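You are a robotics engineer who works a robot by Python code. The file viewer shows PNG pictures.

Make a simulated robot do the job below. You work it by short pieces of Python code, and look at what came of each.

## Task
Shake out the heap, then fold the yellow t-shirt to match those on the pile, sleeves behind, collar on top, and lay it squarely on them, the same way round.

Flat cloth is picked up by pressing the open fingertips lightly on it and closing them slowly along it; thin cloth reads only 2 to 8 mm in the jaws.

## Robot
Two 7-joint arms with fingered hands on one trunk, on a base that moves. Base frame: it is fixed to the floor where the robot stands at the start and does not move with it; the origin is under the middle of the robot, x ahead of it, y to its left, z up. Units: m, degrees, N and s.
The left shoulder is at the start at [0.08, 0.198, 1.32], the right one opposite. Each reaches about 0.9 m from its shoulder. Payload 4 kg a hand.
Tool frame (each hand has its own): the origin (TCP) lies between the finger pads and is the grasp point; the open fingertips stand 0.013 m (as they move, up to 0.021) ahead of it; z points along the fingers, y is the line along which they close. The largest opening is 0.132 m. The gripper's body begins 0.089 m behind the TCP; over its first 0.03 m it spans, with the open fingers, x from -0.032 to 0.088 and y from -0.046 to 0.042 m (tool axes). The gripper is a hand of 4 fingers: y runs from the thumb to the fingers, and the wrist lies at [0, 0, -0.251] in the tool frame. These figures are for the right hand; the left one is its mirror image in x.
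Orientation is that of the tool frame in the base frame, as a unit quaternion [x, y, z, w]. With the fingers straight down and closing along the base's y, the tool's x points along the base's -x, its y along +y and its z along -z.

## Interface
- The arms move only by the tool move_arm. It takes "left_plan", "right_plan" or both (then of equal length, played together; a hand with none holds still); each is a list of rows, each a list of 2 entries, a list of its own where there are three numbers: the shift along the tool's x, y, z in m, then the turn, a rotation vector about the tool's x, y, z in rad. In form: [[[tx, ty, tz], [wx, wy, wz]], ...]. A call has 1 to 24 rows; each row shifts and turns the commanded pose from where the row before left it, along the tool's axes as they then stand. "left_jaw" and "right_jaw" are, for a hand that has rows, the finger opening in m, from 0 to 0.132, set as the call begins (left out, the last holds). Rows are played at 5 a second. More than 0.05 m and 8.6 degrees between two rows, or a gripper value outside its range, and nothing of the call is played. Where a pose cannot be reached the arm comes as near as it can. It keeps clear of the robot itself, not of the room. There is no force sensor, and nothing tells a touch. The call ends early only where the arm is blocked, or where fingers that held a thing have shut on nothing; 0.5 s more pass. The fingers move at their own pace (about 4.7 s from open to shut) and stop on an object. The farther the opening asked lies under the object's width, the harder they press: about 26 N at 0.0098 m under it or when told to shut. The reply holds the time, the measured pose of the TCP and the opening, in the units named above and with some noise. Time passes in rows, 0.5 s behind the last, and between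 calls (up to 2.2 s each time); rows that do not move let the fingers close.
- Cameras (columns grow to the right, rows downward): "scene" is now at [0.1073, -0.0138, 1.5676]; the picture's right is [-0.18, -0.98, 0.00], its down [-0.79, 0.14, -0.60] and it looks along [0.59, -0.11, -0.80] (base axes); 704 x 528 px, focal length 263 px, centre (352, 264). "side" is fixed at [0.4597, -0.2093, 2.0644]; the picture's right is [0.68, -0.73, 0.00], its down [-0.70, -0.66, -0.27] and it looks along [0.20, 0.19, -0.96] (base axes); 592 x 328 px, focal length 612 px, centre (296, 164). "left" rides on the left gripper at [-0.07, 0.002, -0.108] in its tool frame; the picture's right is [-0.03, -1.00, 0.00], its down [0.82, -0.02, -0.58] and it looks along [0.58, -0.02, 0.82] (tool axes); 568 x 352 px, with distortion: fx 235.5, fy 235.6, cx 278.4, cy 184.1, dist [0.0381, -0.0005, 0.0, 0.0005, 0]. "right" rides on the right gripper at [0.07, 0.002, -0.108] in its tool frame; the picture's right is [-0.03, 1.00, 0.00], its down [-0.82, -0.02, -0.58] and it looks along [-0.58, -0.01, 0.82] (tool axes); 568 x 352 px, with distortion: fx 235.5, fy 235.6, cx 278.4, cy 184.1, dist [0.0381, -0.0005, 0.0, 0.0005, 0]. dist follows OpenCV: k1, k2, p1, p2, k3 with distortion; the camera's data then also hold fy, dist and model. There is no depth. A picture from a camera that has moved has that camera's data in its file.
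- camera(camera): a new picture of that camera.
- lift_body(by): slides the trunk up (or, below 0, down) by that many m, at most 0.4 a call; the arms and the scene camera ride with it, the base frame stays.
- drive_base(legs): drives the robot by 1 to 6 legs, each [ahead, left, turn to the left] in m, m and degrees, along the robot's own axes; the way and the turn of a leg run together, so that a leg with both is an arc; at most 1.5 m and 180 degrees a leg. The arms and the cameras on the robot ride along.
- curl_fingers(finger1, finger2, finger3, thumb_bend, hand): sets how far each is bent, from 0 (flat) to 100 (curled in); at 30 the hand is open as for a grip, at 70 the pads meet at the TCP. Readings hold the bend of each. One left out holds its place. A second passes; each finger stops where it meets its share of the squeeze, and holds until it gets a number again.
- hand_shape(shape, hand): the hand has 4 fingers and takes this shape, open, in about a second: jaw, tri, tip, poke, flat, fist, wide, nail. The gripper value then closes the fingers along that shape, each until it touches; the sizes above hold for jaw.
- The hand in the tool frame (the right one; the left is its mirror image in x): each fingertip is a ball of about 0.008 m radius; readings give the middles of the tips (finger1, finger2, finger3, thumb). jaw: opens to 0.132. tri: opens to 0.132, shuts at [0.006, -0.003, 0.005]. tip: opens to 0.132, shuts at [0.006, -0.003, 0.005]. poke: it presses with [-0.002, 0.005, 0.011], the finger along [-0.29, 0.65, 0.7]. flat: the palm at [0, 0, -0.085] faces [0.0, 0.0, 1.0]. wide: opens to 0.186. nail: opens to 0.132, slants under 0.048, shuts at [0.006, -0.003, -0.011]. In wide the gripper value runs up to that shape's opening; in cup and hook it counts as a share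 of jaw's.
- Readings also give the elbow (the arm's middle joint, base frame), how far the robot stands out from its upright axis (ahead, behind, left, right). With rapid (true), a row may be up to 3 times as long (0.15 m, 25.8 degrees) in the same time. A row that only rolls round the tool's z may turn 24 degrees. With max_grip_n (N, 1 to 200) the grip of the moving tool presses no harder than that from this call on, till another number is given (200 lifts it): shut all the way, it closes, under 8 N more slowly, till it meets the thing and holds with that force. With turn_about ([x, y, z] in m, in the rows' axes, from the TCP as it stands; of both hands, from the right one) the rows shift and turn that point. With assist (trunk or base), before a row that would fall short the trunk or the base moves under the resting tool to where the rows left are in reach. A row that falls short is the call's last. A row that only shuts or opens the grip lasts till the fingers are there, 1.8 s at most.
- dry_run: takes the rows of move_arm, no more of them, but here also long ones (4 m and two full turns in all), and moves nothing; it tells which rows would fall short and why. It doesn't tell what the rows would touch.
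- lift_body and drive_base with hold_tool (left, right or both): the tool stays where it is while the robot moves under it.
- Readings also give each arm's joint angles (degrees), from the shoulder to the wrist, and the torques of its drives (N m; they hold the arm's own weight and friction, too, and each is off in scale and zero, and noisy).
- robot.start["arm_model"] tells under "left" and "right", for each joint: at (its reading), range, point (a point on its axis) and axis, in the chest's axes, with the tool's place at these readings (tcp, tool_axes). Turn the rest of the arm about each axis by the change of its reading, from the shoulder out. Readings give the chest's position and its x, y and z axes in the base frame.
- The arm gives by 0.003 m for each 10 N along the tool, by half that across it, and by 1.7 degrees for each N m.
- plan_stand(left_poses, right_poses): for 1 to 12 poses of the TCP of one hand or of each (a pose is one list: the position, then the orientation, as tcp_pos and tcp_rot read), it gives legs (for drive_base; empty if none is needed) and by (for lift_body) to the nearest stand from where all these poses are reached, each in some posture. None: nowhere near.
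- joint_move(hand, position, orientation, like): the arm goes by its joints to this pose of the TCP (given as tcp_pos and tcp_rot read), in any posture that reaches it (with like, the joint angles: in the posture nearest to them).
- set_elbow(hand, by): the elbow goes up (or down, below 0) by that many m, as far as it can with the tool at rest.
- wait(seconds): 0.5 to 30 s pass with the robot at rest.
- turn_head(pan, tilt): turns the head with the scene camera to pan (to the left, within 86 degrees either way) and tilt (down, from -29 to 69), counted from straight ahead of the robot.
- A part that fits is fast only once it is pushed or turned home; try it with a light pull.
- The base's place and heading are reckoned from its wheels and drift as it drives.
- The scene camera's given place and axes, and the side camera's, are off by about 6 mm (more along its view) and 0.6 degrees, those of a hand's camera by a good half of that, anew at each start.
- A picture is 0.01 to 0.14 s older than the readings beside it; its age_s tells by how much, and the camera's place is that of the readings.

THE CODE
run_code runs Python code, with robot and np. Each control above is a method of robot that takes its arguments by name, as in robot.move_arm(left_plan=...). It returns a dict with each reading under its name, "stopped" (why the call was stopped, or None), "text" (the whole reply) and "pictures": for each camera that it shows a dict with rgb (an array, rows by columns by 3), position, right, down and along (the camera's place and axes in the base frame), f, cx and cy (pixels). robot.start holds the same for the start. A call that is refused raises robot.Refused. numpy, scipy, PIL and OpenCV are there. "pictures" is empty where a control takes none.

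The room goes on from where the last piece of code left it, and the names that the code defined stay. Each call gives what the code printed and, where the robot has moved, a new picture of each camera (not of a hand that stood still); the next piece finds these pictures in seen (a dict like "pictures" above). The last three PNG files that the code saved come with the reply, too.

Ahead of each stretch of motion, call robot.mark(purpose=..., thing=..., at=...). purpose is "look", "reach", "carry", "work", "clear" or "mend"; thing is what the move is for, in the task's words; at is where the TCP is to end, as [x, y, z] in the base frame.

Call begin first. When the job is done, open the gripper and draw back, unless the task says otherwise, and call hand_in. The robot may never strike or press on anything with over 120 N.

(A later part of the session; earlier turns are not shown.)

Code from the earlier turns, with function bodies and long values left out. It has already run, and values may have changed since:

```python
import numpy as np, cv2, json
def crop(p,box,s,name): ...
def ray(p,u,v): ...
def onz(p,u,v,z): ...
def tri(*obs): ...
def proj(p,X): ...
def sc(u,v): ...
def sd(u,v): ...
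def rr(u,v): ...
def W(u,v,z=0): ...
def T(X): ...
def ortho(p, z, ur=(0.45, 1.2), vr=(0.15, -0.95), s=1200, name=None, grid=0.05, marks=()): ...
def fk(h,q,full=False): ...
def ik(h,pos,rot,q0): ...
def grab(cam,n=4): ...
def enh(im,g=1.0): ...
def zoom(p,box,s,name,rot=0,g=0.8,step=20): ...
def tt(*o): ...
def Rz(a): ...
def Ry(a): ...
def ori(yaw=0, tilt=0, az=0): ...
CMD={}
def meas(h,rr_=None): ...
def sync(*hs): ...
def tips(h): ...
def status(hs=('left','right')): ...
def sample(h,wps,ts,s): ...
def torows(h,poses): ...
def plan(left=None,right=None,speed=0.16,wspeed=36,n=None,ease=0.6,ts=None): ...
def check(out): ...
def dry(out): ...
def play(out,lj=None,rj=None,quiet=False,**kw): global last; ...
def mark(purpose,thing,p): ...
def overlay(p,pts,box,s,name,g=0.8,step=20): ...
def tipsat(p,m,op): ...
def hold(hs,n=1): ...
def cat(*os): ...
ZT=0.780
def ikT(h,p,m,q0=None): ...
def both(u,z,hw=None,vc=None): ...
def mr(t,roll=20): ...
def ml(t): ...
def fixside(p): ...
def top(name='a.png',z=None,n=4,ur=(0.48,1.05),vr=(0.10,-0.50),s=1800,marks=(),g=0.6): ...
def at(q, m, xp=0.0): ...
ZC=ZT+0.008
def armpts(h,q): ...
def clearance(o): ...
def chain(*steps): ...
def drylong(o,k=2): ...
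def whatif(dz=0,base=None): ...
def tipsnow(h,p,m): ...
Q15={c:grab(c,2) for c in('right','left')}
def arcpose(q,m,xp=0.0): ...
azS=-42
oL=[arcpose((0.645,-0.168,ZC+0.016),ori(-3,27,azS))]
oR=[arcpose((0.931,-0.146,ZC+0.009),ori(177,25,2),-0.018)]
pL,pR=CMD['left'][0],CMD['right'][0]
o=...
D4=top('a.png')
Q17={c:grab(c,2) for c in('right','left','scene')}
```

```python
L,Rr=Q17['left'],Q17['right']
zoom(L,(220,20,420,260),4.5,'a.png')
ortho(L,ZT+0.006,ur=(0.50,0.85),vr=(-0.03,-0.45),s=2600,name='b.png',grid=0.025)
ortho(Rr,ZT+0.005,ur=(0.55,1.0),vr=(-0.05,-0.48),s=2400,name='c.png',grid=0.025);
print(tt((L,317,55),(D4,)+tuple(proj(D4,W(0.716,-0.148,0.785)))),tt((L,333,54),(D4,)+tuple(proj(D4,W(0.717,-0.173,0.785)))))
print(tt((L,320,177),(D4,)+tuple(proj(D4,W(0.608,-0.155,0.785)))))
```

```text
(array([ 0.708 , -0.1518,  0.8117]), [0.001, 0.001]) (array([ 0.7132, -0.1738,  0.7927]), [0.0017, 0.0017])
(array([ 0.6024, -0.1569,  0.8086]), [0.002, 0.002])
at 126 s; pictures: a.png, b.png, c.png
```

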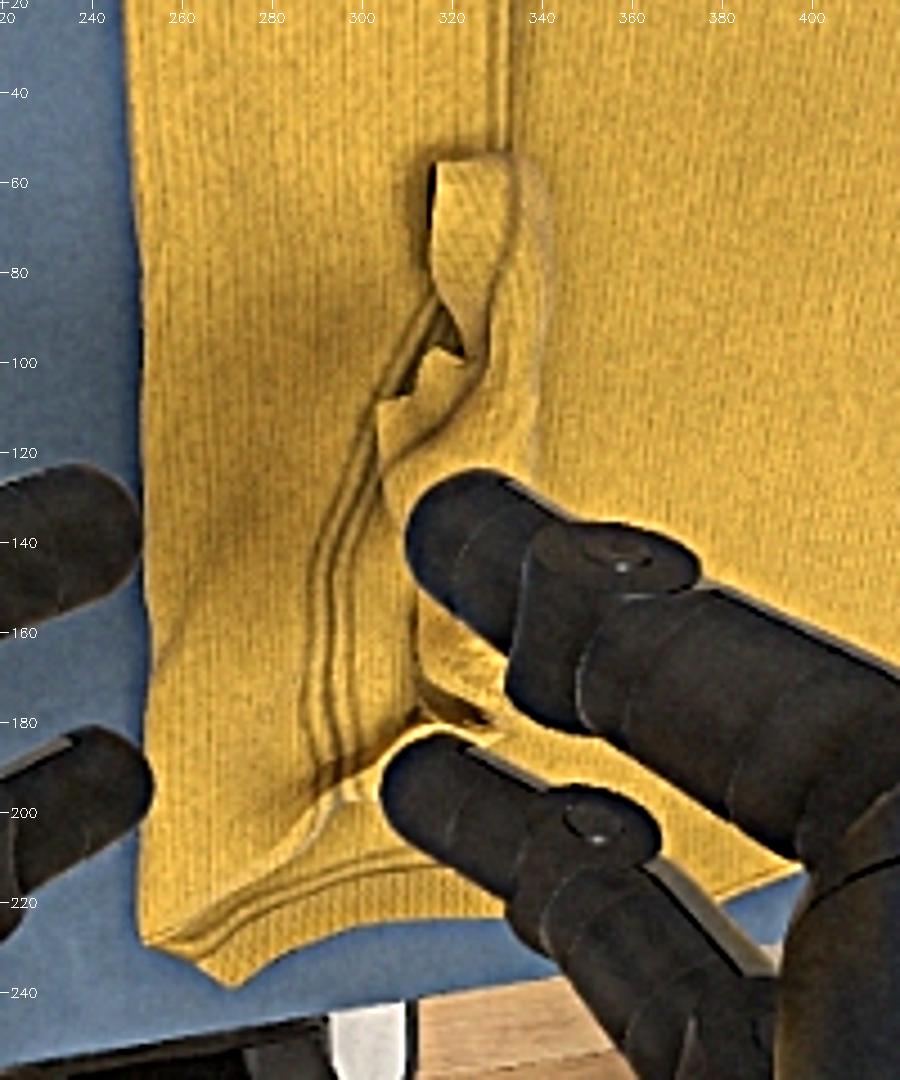

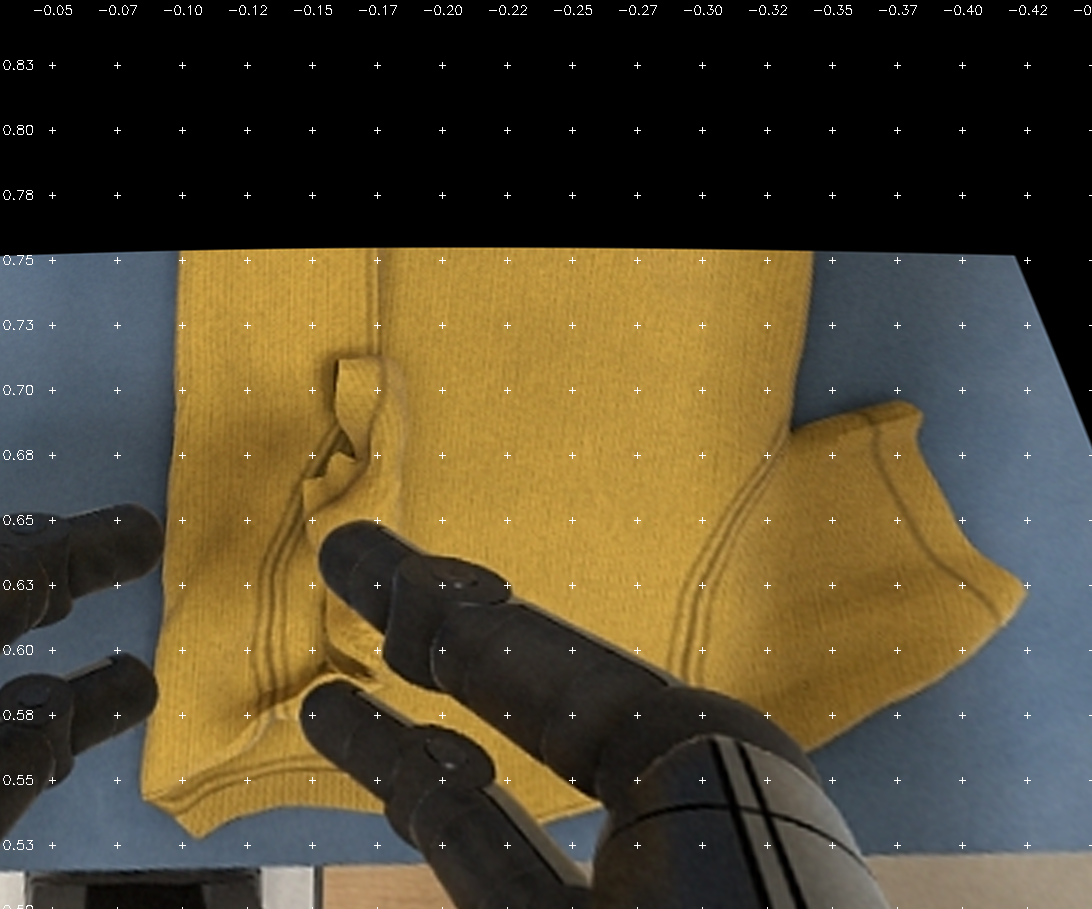

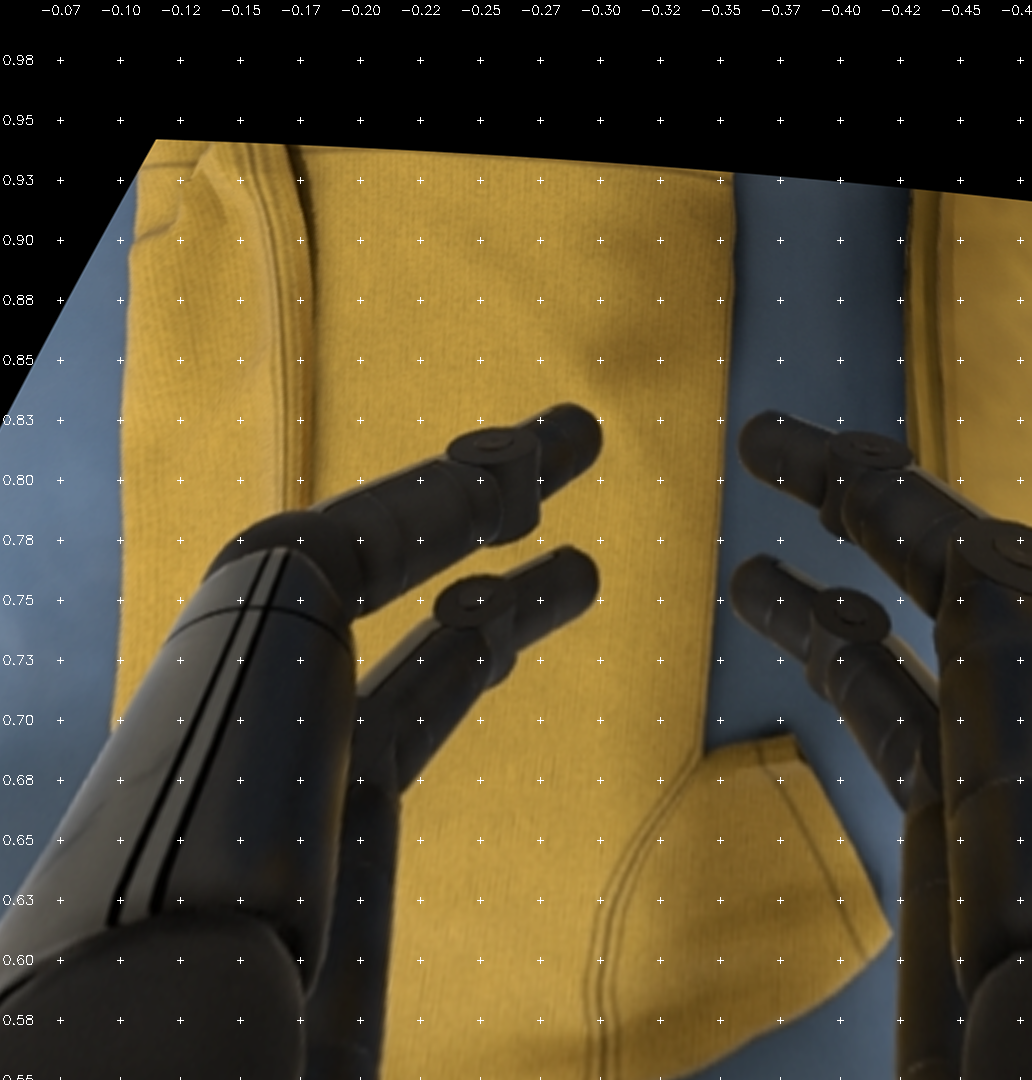

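```python
mk=ori(-3,12,-70);op=0.06
def rake(v,z,u=0.655):
    # middle of the two +y (left) fingertips at (u,v,z)
    return (np.array([u,v,z])-mk@np.array([0,op/2+0.008,0.005]),mk)
oL=[rake(-0.112,0.845),rake(-0.122,0.8015),rake(-0.17,0.8005),rake(-0.235,0.798),rake(-0.255,0.835)]
os_=chain(dict(left=oL[:2],right=[((0.80,-0.38,0.92),ori(177,10,-3)),((0.78,-0.41,0.93),ori(177,6,-3))],n=7),dict(left=oL[2:],right=[((0.78,-0.41,0.93),None)]*3,n=11))
o=cat(*os_);check(o);clearance(o);print(tipsat(*oL[1],op))
if drylong(o):
    mark('mend','yellow t-shirt (smooth the left sleeve)',oL[-2][0]);play(o,lj=op)
    Q18={c:grab(c,2) for c in('left','scene')}
    D5=top('a.png');zoom(Q18['scene'],(280,200,480,380),5,'b.png')
    ortho(Q18['left'],ZT+0.006,ur=(0.50,0.85),vr=(-0.03,-0.45),s=2600,name='c.png',grid=0.025)
```

```text
left 18 rows; end q [-47.   2.  52.  57. 142. 124. -89.] maxstep 7 bad []
right 18 rows; end q [  14.    2.   62.   58.  112.  158. -169.] maxstep 4 bad []
clearance [0.13, 0.127, 0.129, 0.136, 0.142, 0.148, 0.154, 0.147, 0.136, 0.122, 0.107, 0.089, 0.071, 0.056, 0.045, 0.035, 0.028, 0.024]
[[ 0.6371 -0.1212  0.8   ]
 [ 0.6729 -0.1228  0.803 ]
 [ 0.6684 -0.1973  0.8175]
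 [ 0.6326 -0.1957  0.8146]]
every row is in reach
t 130.6 stopped None chest [ 0.2394 -0.1071  1.2562]
left [ 0.6524 -0.2903  0.8474] err [-0.      0.0009  0.0002] ang 0.2 jaw 0.0597 q [-46.5, 1.4, 52.2, 57.6, 141.6, 124.3, -88.8]
right [ 0.7797 -0.4109  0.9295] err [-0.0003 -0.0009 -0.0005] ang 0.2 jaw 0.0296 q [13.9, 1.3, 62.8, 58.6, 111.7, 158.9, -169.9]
at 131 s; pictures: scene, right, left, side, a.png, b.png, c.png
```

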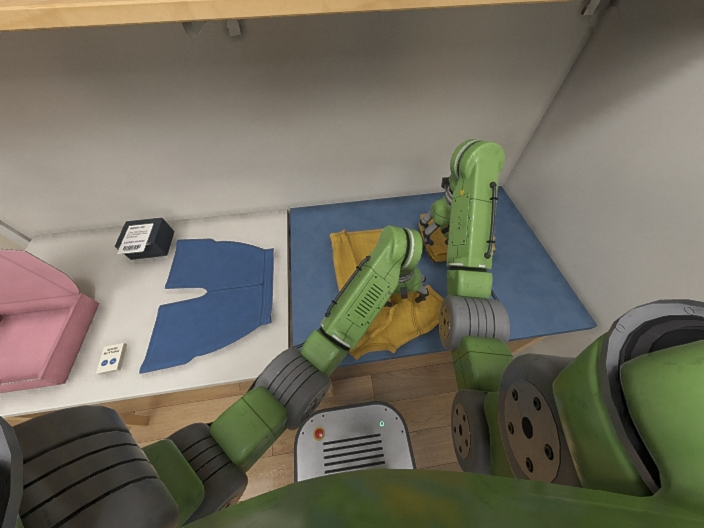

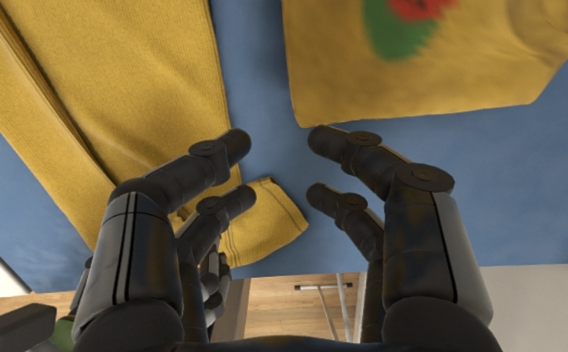

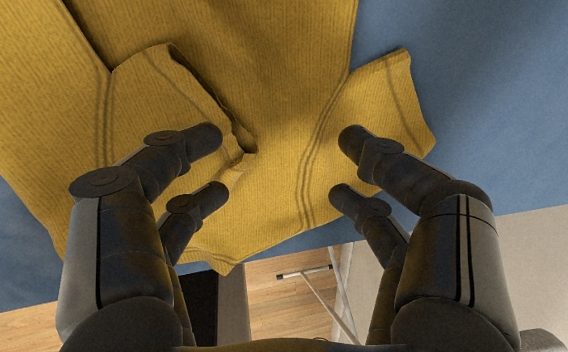

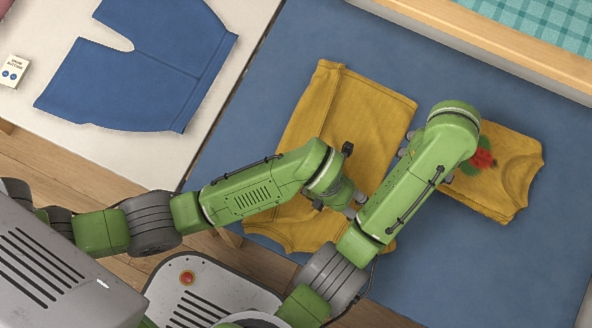

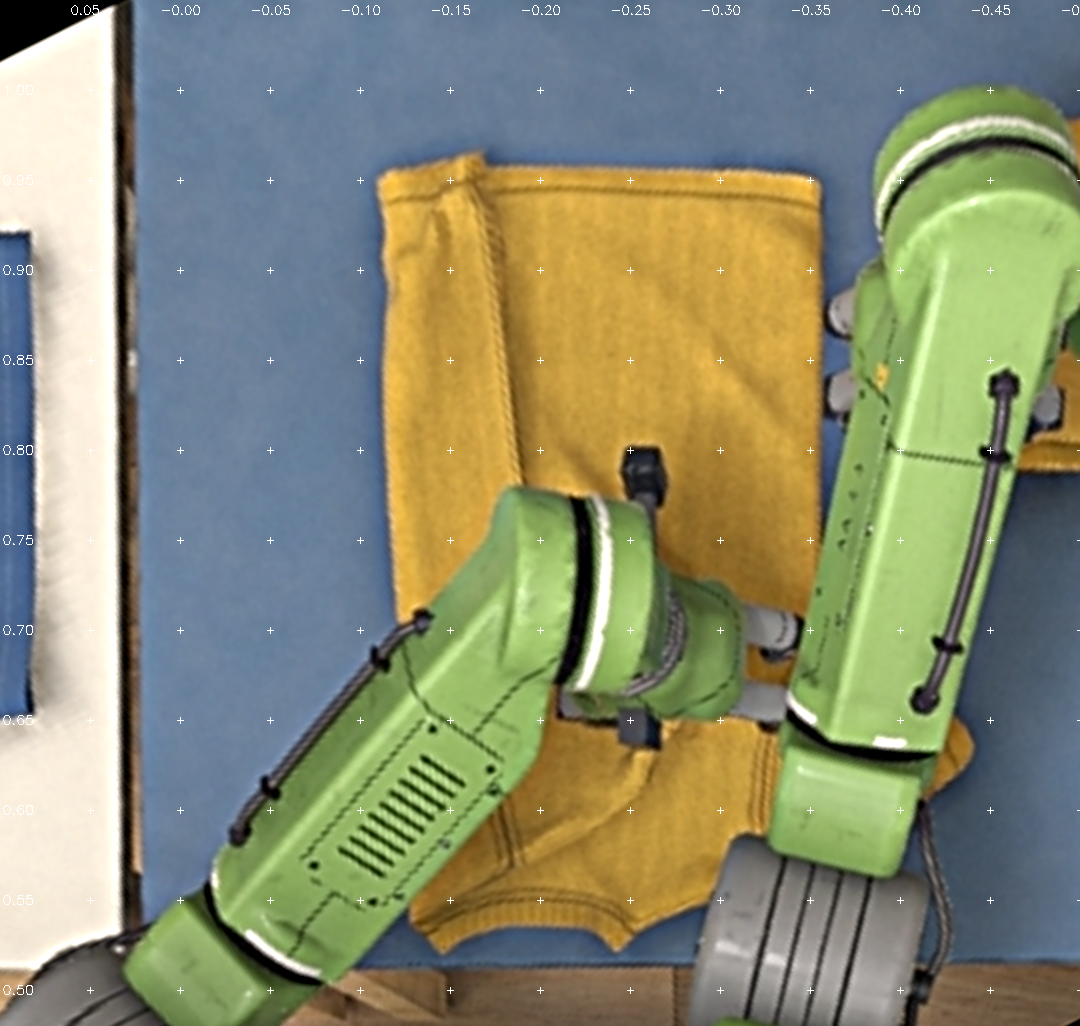

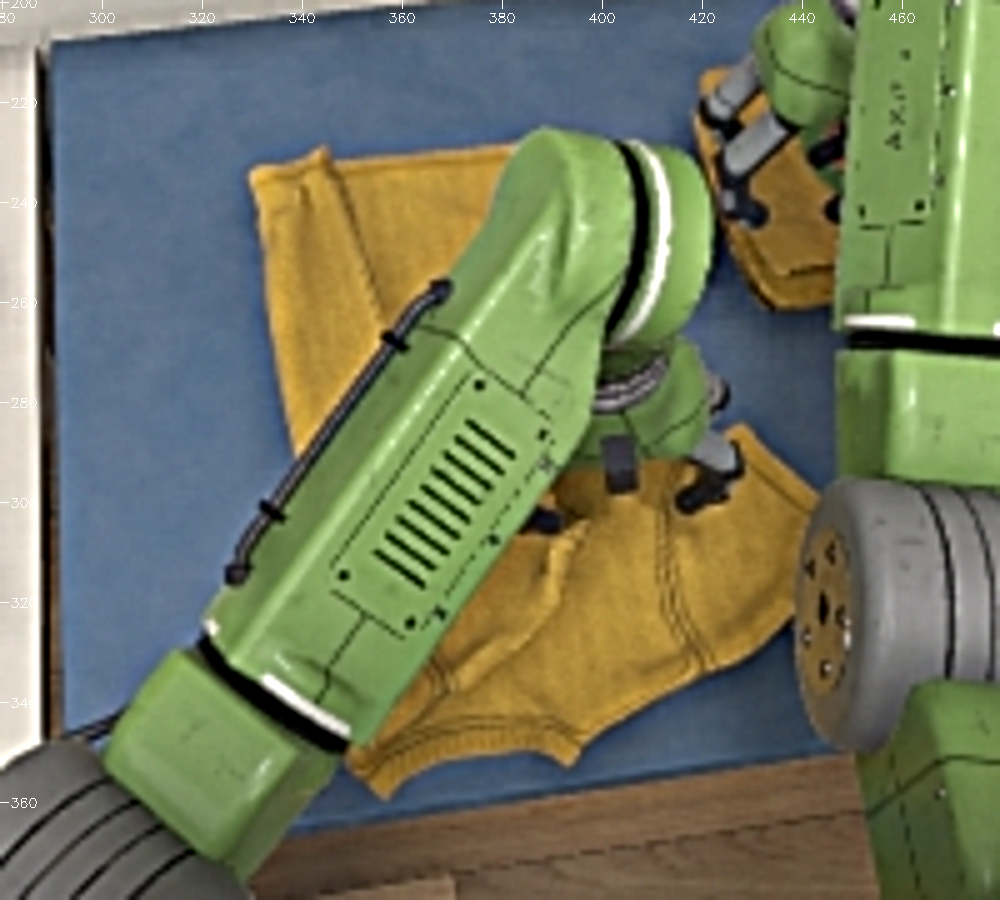

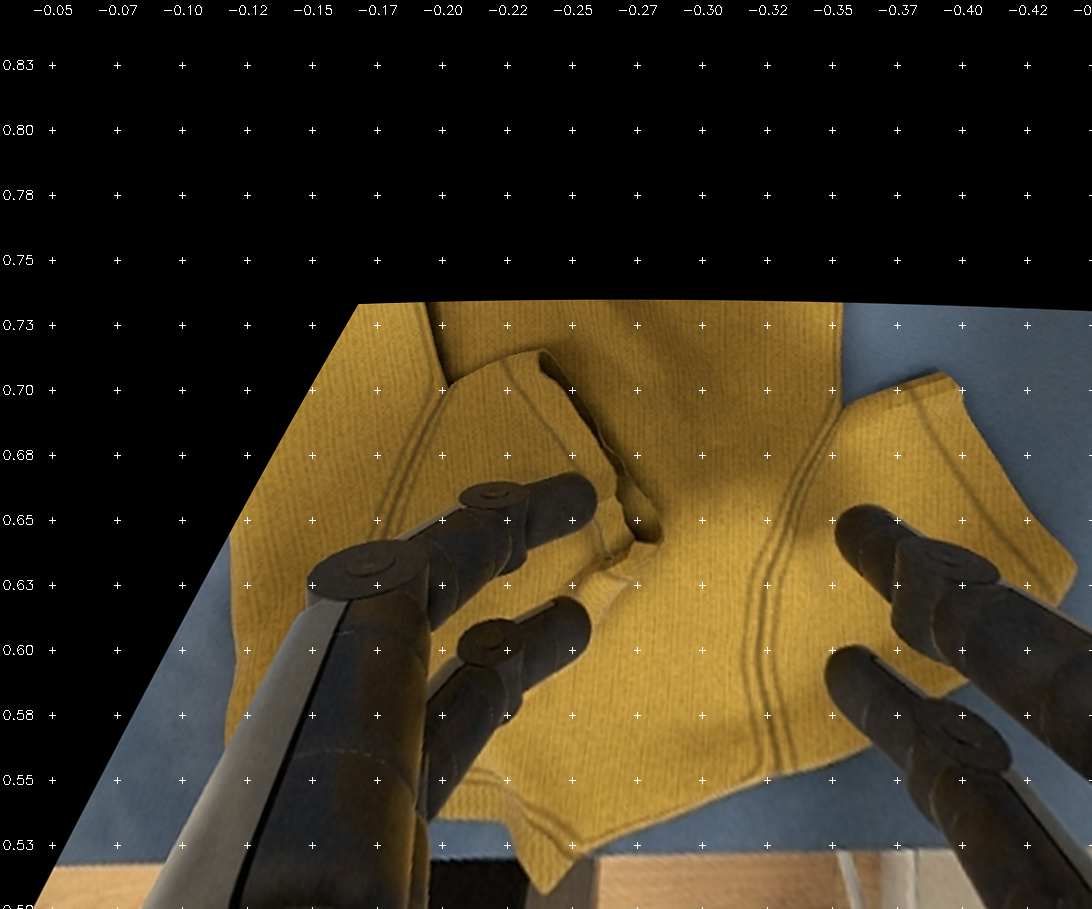

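```python
im=ortho(D5,0.226,ur=(-0.05,0.75),vr=(0.35,-0.45),s=1200,name='a.png')
im=ortho(Q18['scene'],0.226,ur=(-0.05,0.75),vr=(0.35,-0.65),s=1000,name='b.png')
for z in(0.0,0.1,0.226):print(z,'leg',T(onz(D5,237,247,z)),T(onz(Q18['scene'],329,397,z)))
print('leg foot',tt((D5,237,247),(Q18['scene'],329,397)))
print('board foot',T(onz(Q18['left'],278,277,0.015)),T(onz(Q18['right'],296,287,0.015)))
zoom(Q18['scene'],(270,350,450,480),6,'c.png')
```

```text
0.0 leg [ 0.5527 -0.0271  0.    ] [ 0.5405 -0.0234  0.    ]
0.1 leg [ 0.5444 -0.042   0.1   ] [ 0.5274 -0.0297  0.1   ]
0.226 leg [ 0.534  -0.0609  0.226 ] [ 0.5108 -0.0375  0.226 ]
leg foot (array([ 0.5565, -0.0155, -0.0923]), [0.0044, 0.0044])
Traceback (most recent call last):
  File "code49", line 6, in <module>
    print('board foot',T(onz(Q18['left'],278,277,0.015)),T(onz(Q18['right'],296,287,0.015)))
                                                               ~~~^^^^^^^^^
KeyError: 'right'
at 131 s; pictures: a.png, b.png
```

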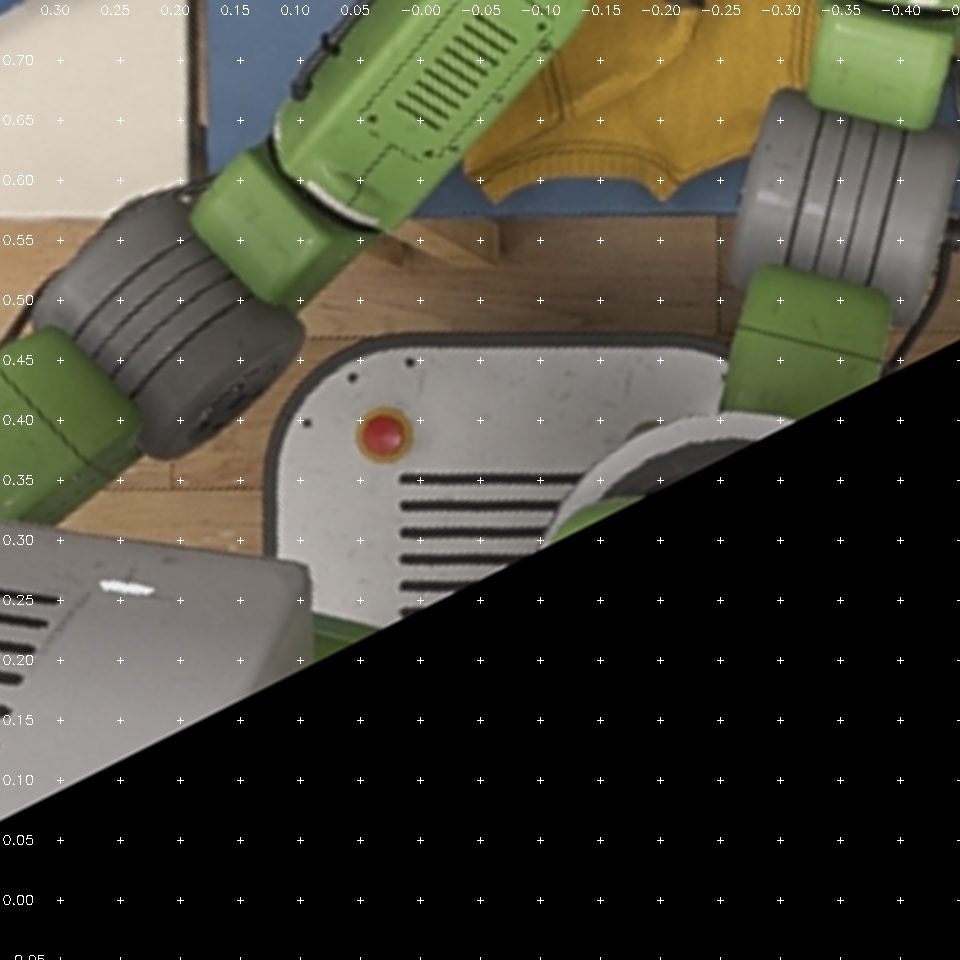

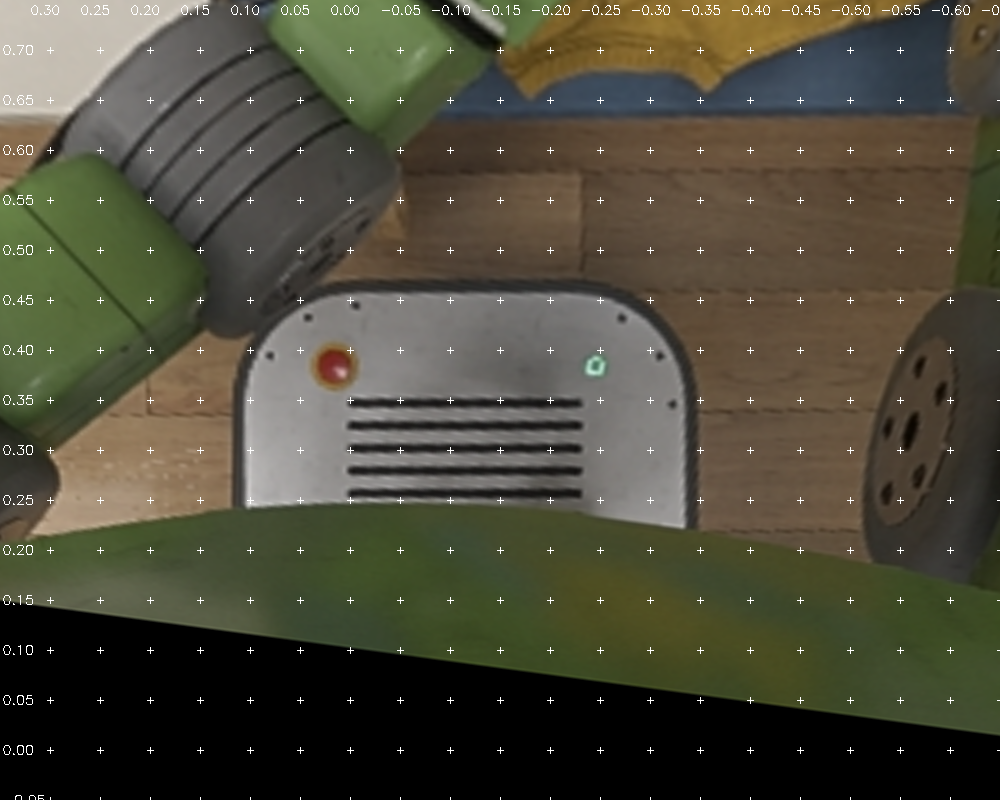

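```python
mark('reach','yellow t-shirt (right sleeve and hem corner)',(0.93,-0.34,0.80))
last=robot.drive_base(legs=[[0.005,-0.0316,-18.0]]);sync();status()
x,y,hd=last['robot x, y, heading'];print(T([x,y,0]),hd-16.4)
mS=ori(31);mH=ori(0,27,0)
sR=at((0.657,-0.41,ZC),mS);hR=at((0.930,-0.340,ZC),mH,0.018)
os_=chain(dict(left=[((0.75,-0.37,0.88),ori(-10,18,-15)),(hR+[0,0,0.04],mH)],right=[((0.655,-0.52,0.89),ori(95,3,0)),(sR+[0,0,0.045],mS)],n=18),
 dict(left=[(hR,mH)],right=[(sR,mS)],n=3),
 dict(right=[(sR+[0,0.04,0.06],ori(15,6,25)),(sR+[0,0.115,0.09],ori(0,15,25)),(sR+[0,0.21,0.02],ori(-30,26,25))],left=[(hR+[0,0.02,0.025],mH),(hR+[0,0.055,0.04],mH),(hR+[0,0.088,0.01],mH)],n=12))
oo=cat(*os_);check(oo);clearance(oo);drylong(oo)
D6=top('a.png')
```

```text
t 132.4 stopped None chest [ 0.2382 -0.1398  1.2561]
left [ 0.5742 -0.4421  0.8473] err [0. 0. 0.] ang 0.0 jaw 0.0597 q [-46.5, 1.5, 52.1, 57.5, 141.6, 124.3, -88.8]
right [ 0.6583 -0.5952  0.929 ] err [0. 0. 0.] ang 0.0 jaw 0.0296 q [13.8, 1.3, 62.7, 58.6, 111.7, 158.9, -169.7]
[ 0.2364 -0.141   0.    ] -17.799999999999997
left 35 rows; end q [-13.  24.  30.  43. 140.  88. -83.] maxstep 4 bad []
right 35 rows; end q [-37.  -2.   4. 117. 145. 114. 102.] maxstep 17 bad []
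clearance [0.028, 0.032, 0.038, 0.043, 0.048, 0.053, 0.057, 0.06, 0.061, 0.059, 0.058, 0.054, 0.053, 0.053, 0.054, 0.056, 0.055, 0.056, 0.054, 0.053, 0.053, 0.053, 0.053, 0.055, 0.057, 0.056, 0.052, 0.045, 0.036, 0.026, 0.019, 0.016, 0.014, 0.013, 0.015]
every row is in reach
at 132 s; pictures: scene, right, left, side, a.png
```

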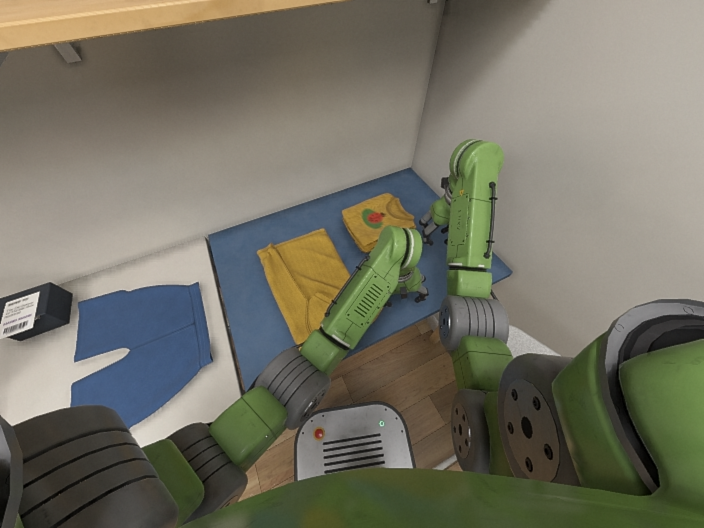

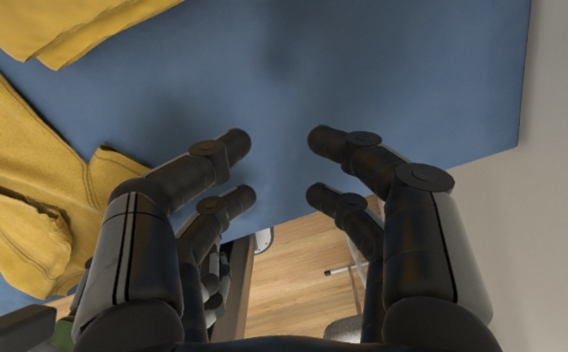

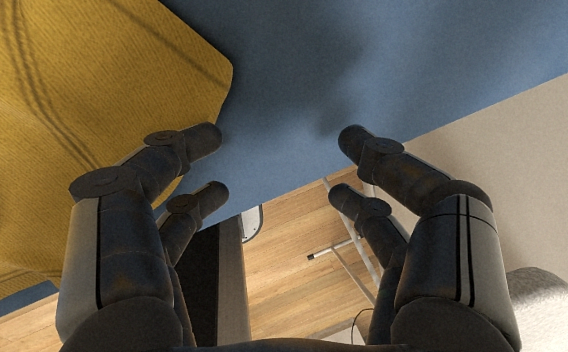

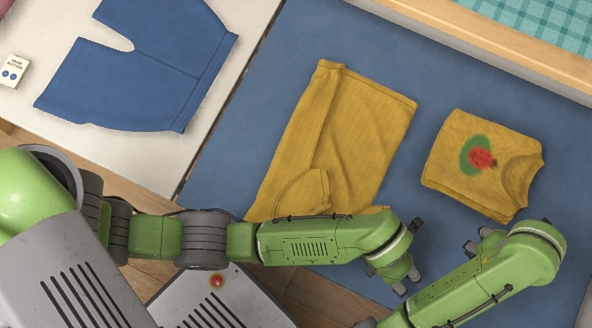

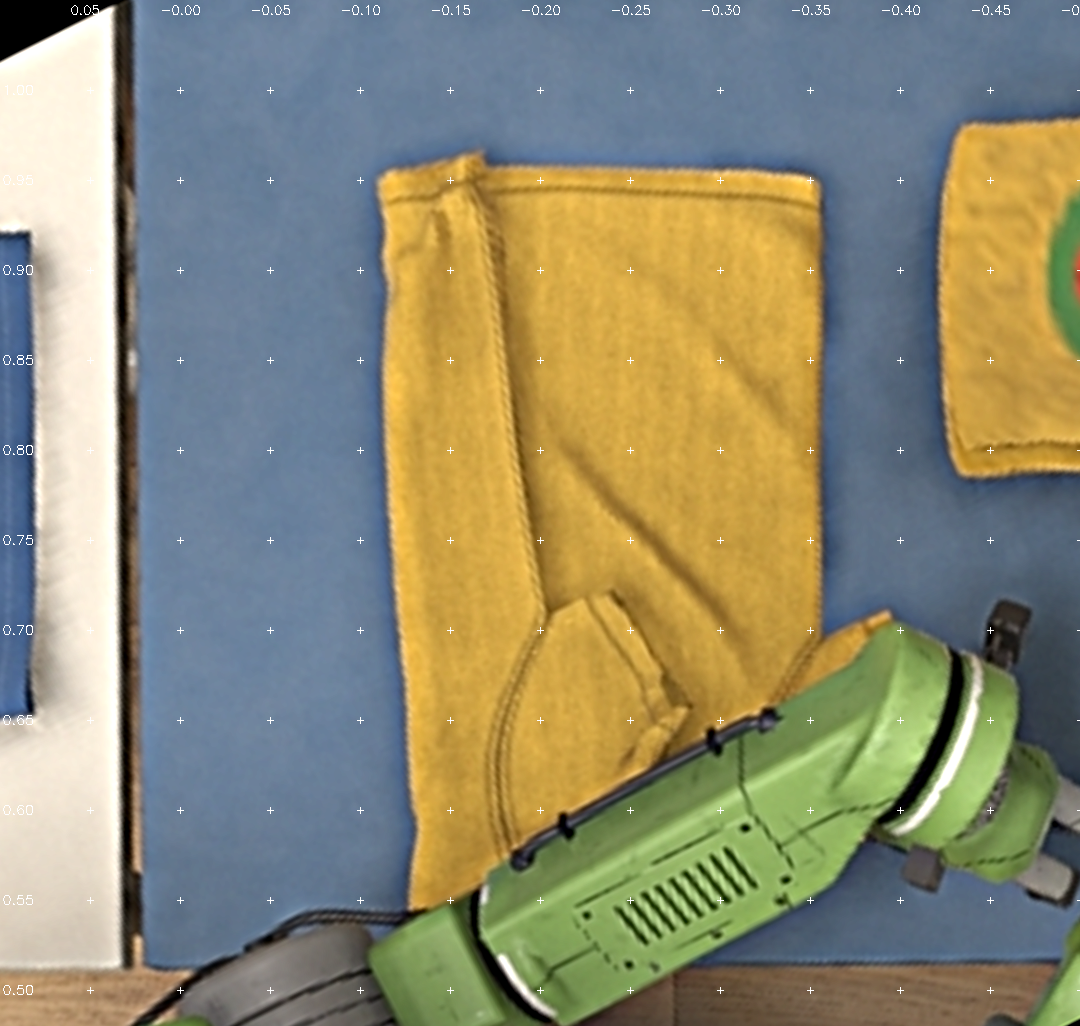

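```python
play(os_[0],lj=0.040,rj=0.040)
Q19={c:grab(c,3) for c in('right','left')}
overlay(Q19['left'],tipsnow('left',hR,mH),(130,40,430,290),4,'a.png')
overlay(Q19['right'],tipsnow('right',sR,mS),(130,0,430,250),4,'b.png')
ortho(Q19['left'],ZT+0.004,ur=(0.75,1.02),vr=(-0.2,-0.5),s=3000,name='c.png',grid=0.025);
```

```text
t 137.1 stopped None chest [ 0.2395 -0.1384  1.259 ]
left [ 0.9439 -0.3398  0.8415] err [0.0001 0.0002 0.0009] ang 0.4 jaw 0.0403 q [-20.9, 41.4, 19.8, 32.6, 137.8, 86.2, -74.4]
right [ 0.6574 -0.4095  0.8384] err [0.0004 0.0005 0.0004] ang 0.3 jaw 0.0394 q [-9.5, -2.2, 38.2, 82.7, 104.6, 165.1, -24.8]
at 137 s; pictures: scene, right, left, side, a.png, b.png, c.png
```

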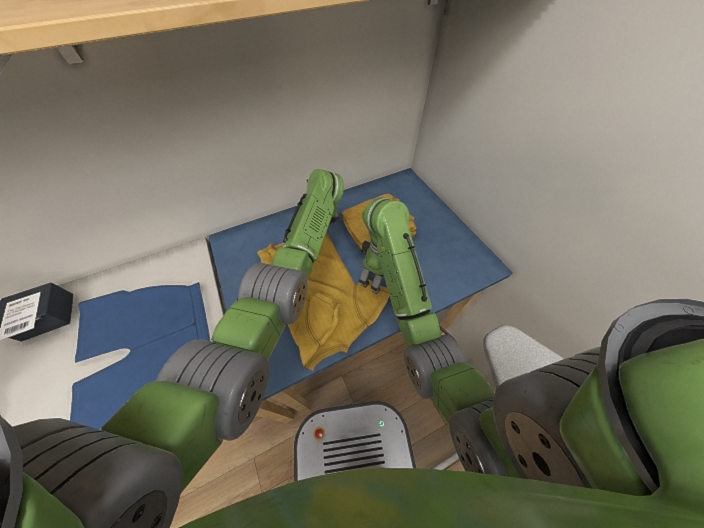

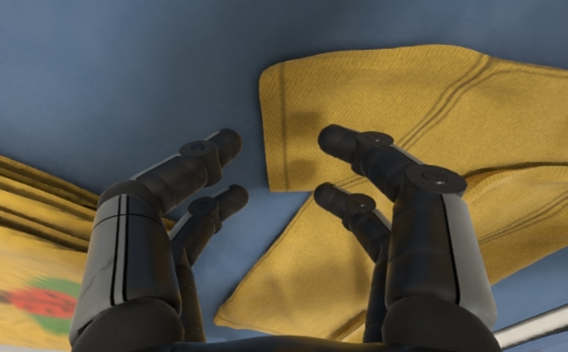

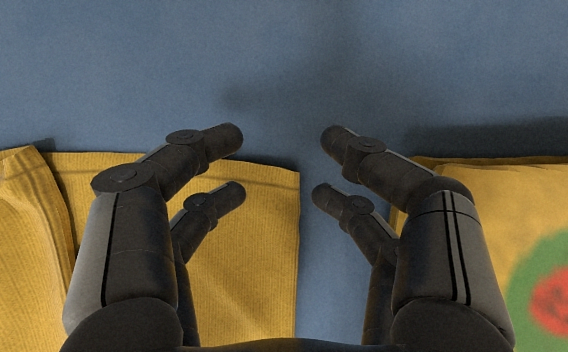

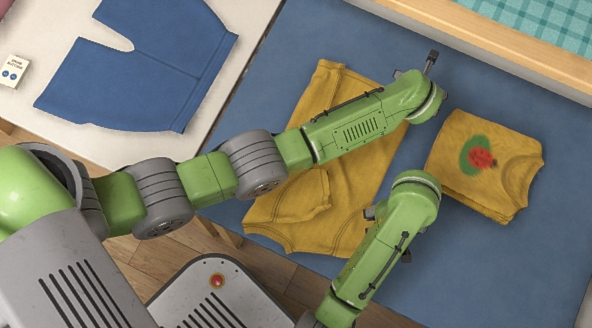

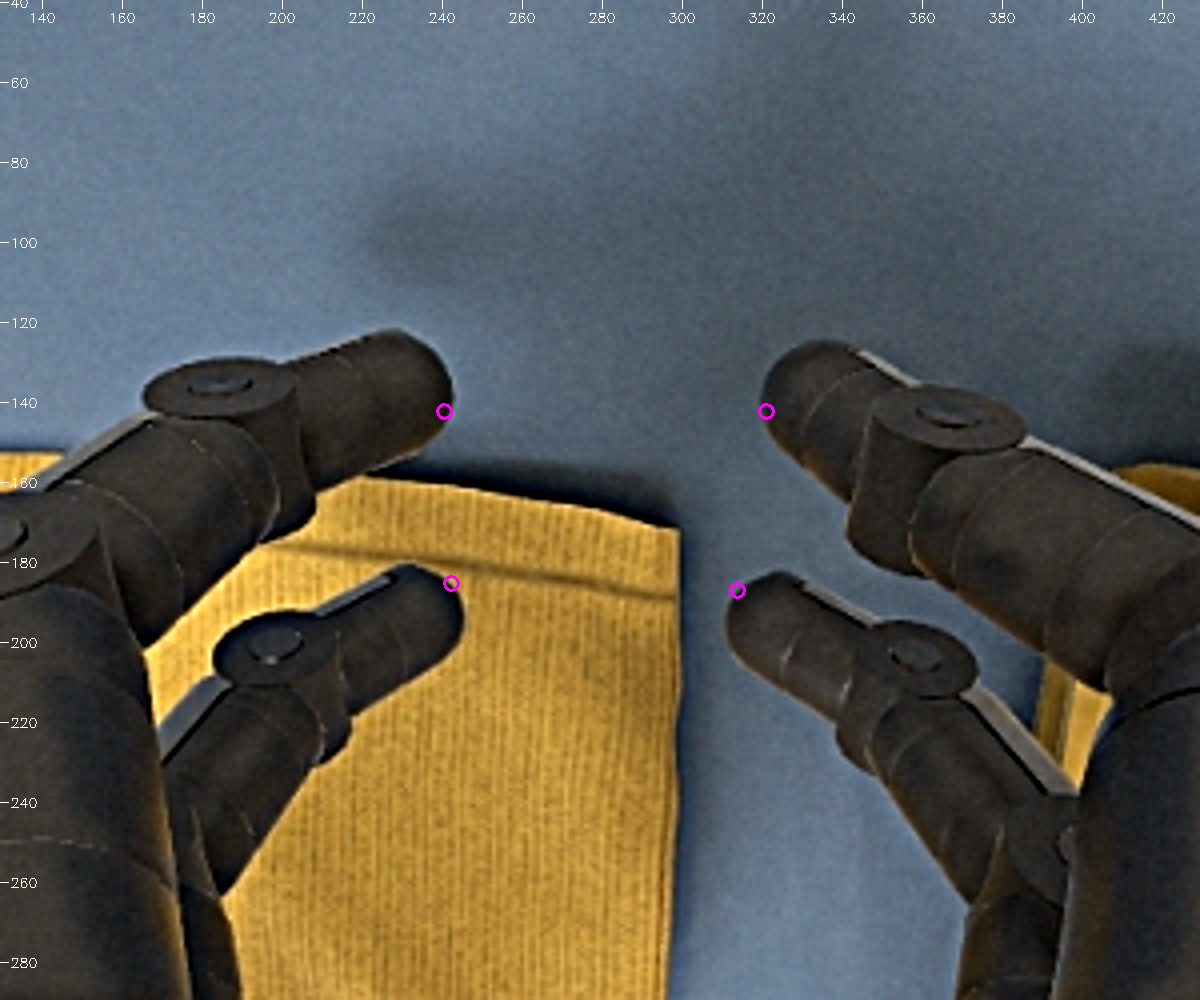

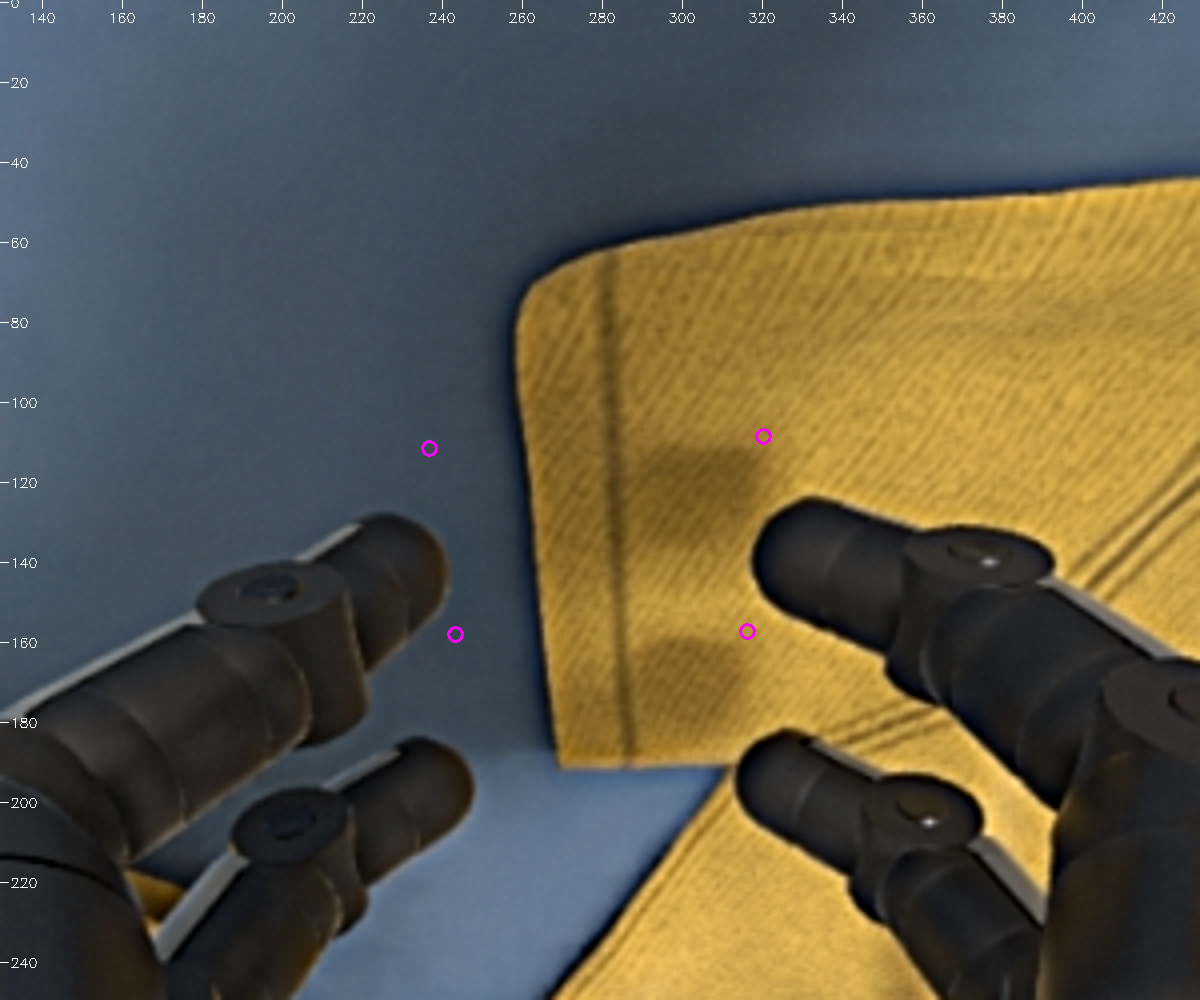

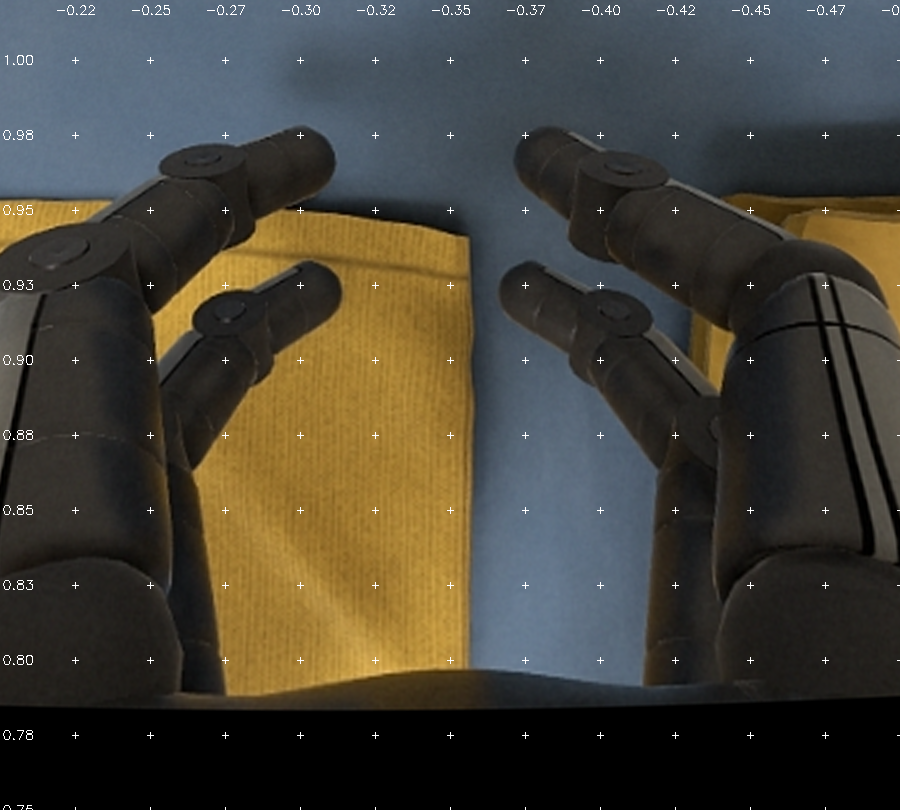

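```python
sR=at((0.654,-0.4068,ZC+0.0002),mS);hR=at((0.924,-0.340,ZC+0.0002),mH,0.018)
o=plan(left=[(hR,mH)],right=[(sR,mS)],n=4,ease=1.0)
if drylong(o):
    play(o);print(tips('left'),tips('right'))
    play(hold(['left','right'],1),lj=0.0,rj=0.0)
    print(tips('left'),tips('right'),last['left_bend'],last['right_bend'])
    Q20={c:grab(c,2) for c in('right','left')}
    zoom(Q20['left'],(130,60,430,310),4,'a.png');zoom(Q20['right'],(130,20,430,270),4,'b.png')
    D7=top('c.png')
```

```text
every row is in reach
t 138.3 stopped None chest [ 0.2382 -0.1378  1.2594]
left [ 0.9389 -0.3401  0.8045] err [ 0.0011 -0.0001  0.0037] ang 0.3 jaw 0.0406 q [-21.2, 43.2, 14.1, 30.5, 139.5, 79.2, -69.5]
right [ 0.6547 -0.4052  0.7958] err [0.0007 0.0016 0.0026] ang 0.3 jaw 0.0394 q [-10.0, -1.5, 30.7, 83.7, 120.1, 147.7, -8.9]
[[ 0.9578 -0.3131  0.8079]
 [ 0.9254 -0.312   0.7915]
 [ 0.925  -0.3676  0.7922]
 [ 0.9587 -0.3684  0.8093]] [[ 0.6256 -0.3916  0.7909]
 [ 0.6563 -0.3726  0.7904]
 [ 0.6842 -0.4199  0.7916]
 [ 0.6545 -0.4385  0.7904]]
t 143.4 stopped None chest [ 0.2381 -0.1379  1.2591]
left [ 0.9389 -0.3408  0.805 ] err [ 0.0011 -0.0008  0.0042] ang 0.4 jaw 0.0 q [-21.2, 43.2, 14.2, 30.6, 139.7, 79.3, -69.6]
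right [ 0.6554 -0.4054  0.7967] err [0.0014 0.0014 0.0035] ang 0.5 jaw 0.0 q [-9.9, -1.5, 30.8, 83.8, 120.1, 147.8, -9.0]
[[ 0.9582 -0.3342  0.8064]
 [ 0.9262 -0.33    0.7926]
 [ 0.9252 -0.3455  0.7911]
 [ 0.9579 -0.343   0.8084]] [[ 0.6343 -0.4057  0.7904]
 [ 0.6658 -0.3878  0.7912]
 [ 0.6737 -0.401   0.7902]
 [ 0.6422 -0.4175  0.7907]] [70.0, 68.0, 71.0, 70.0] [68.0, 69.0, 71.0, 70.0]
at 146 s; pictures: scene, right, left, side, a.png, b.png, c.png
```

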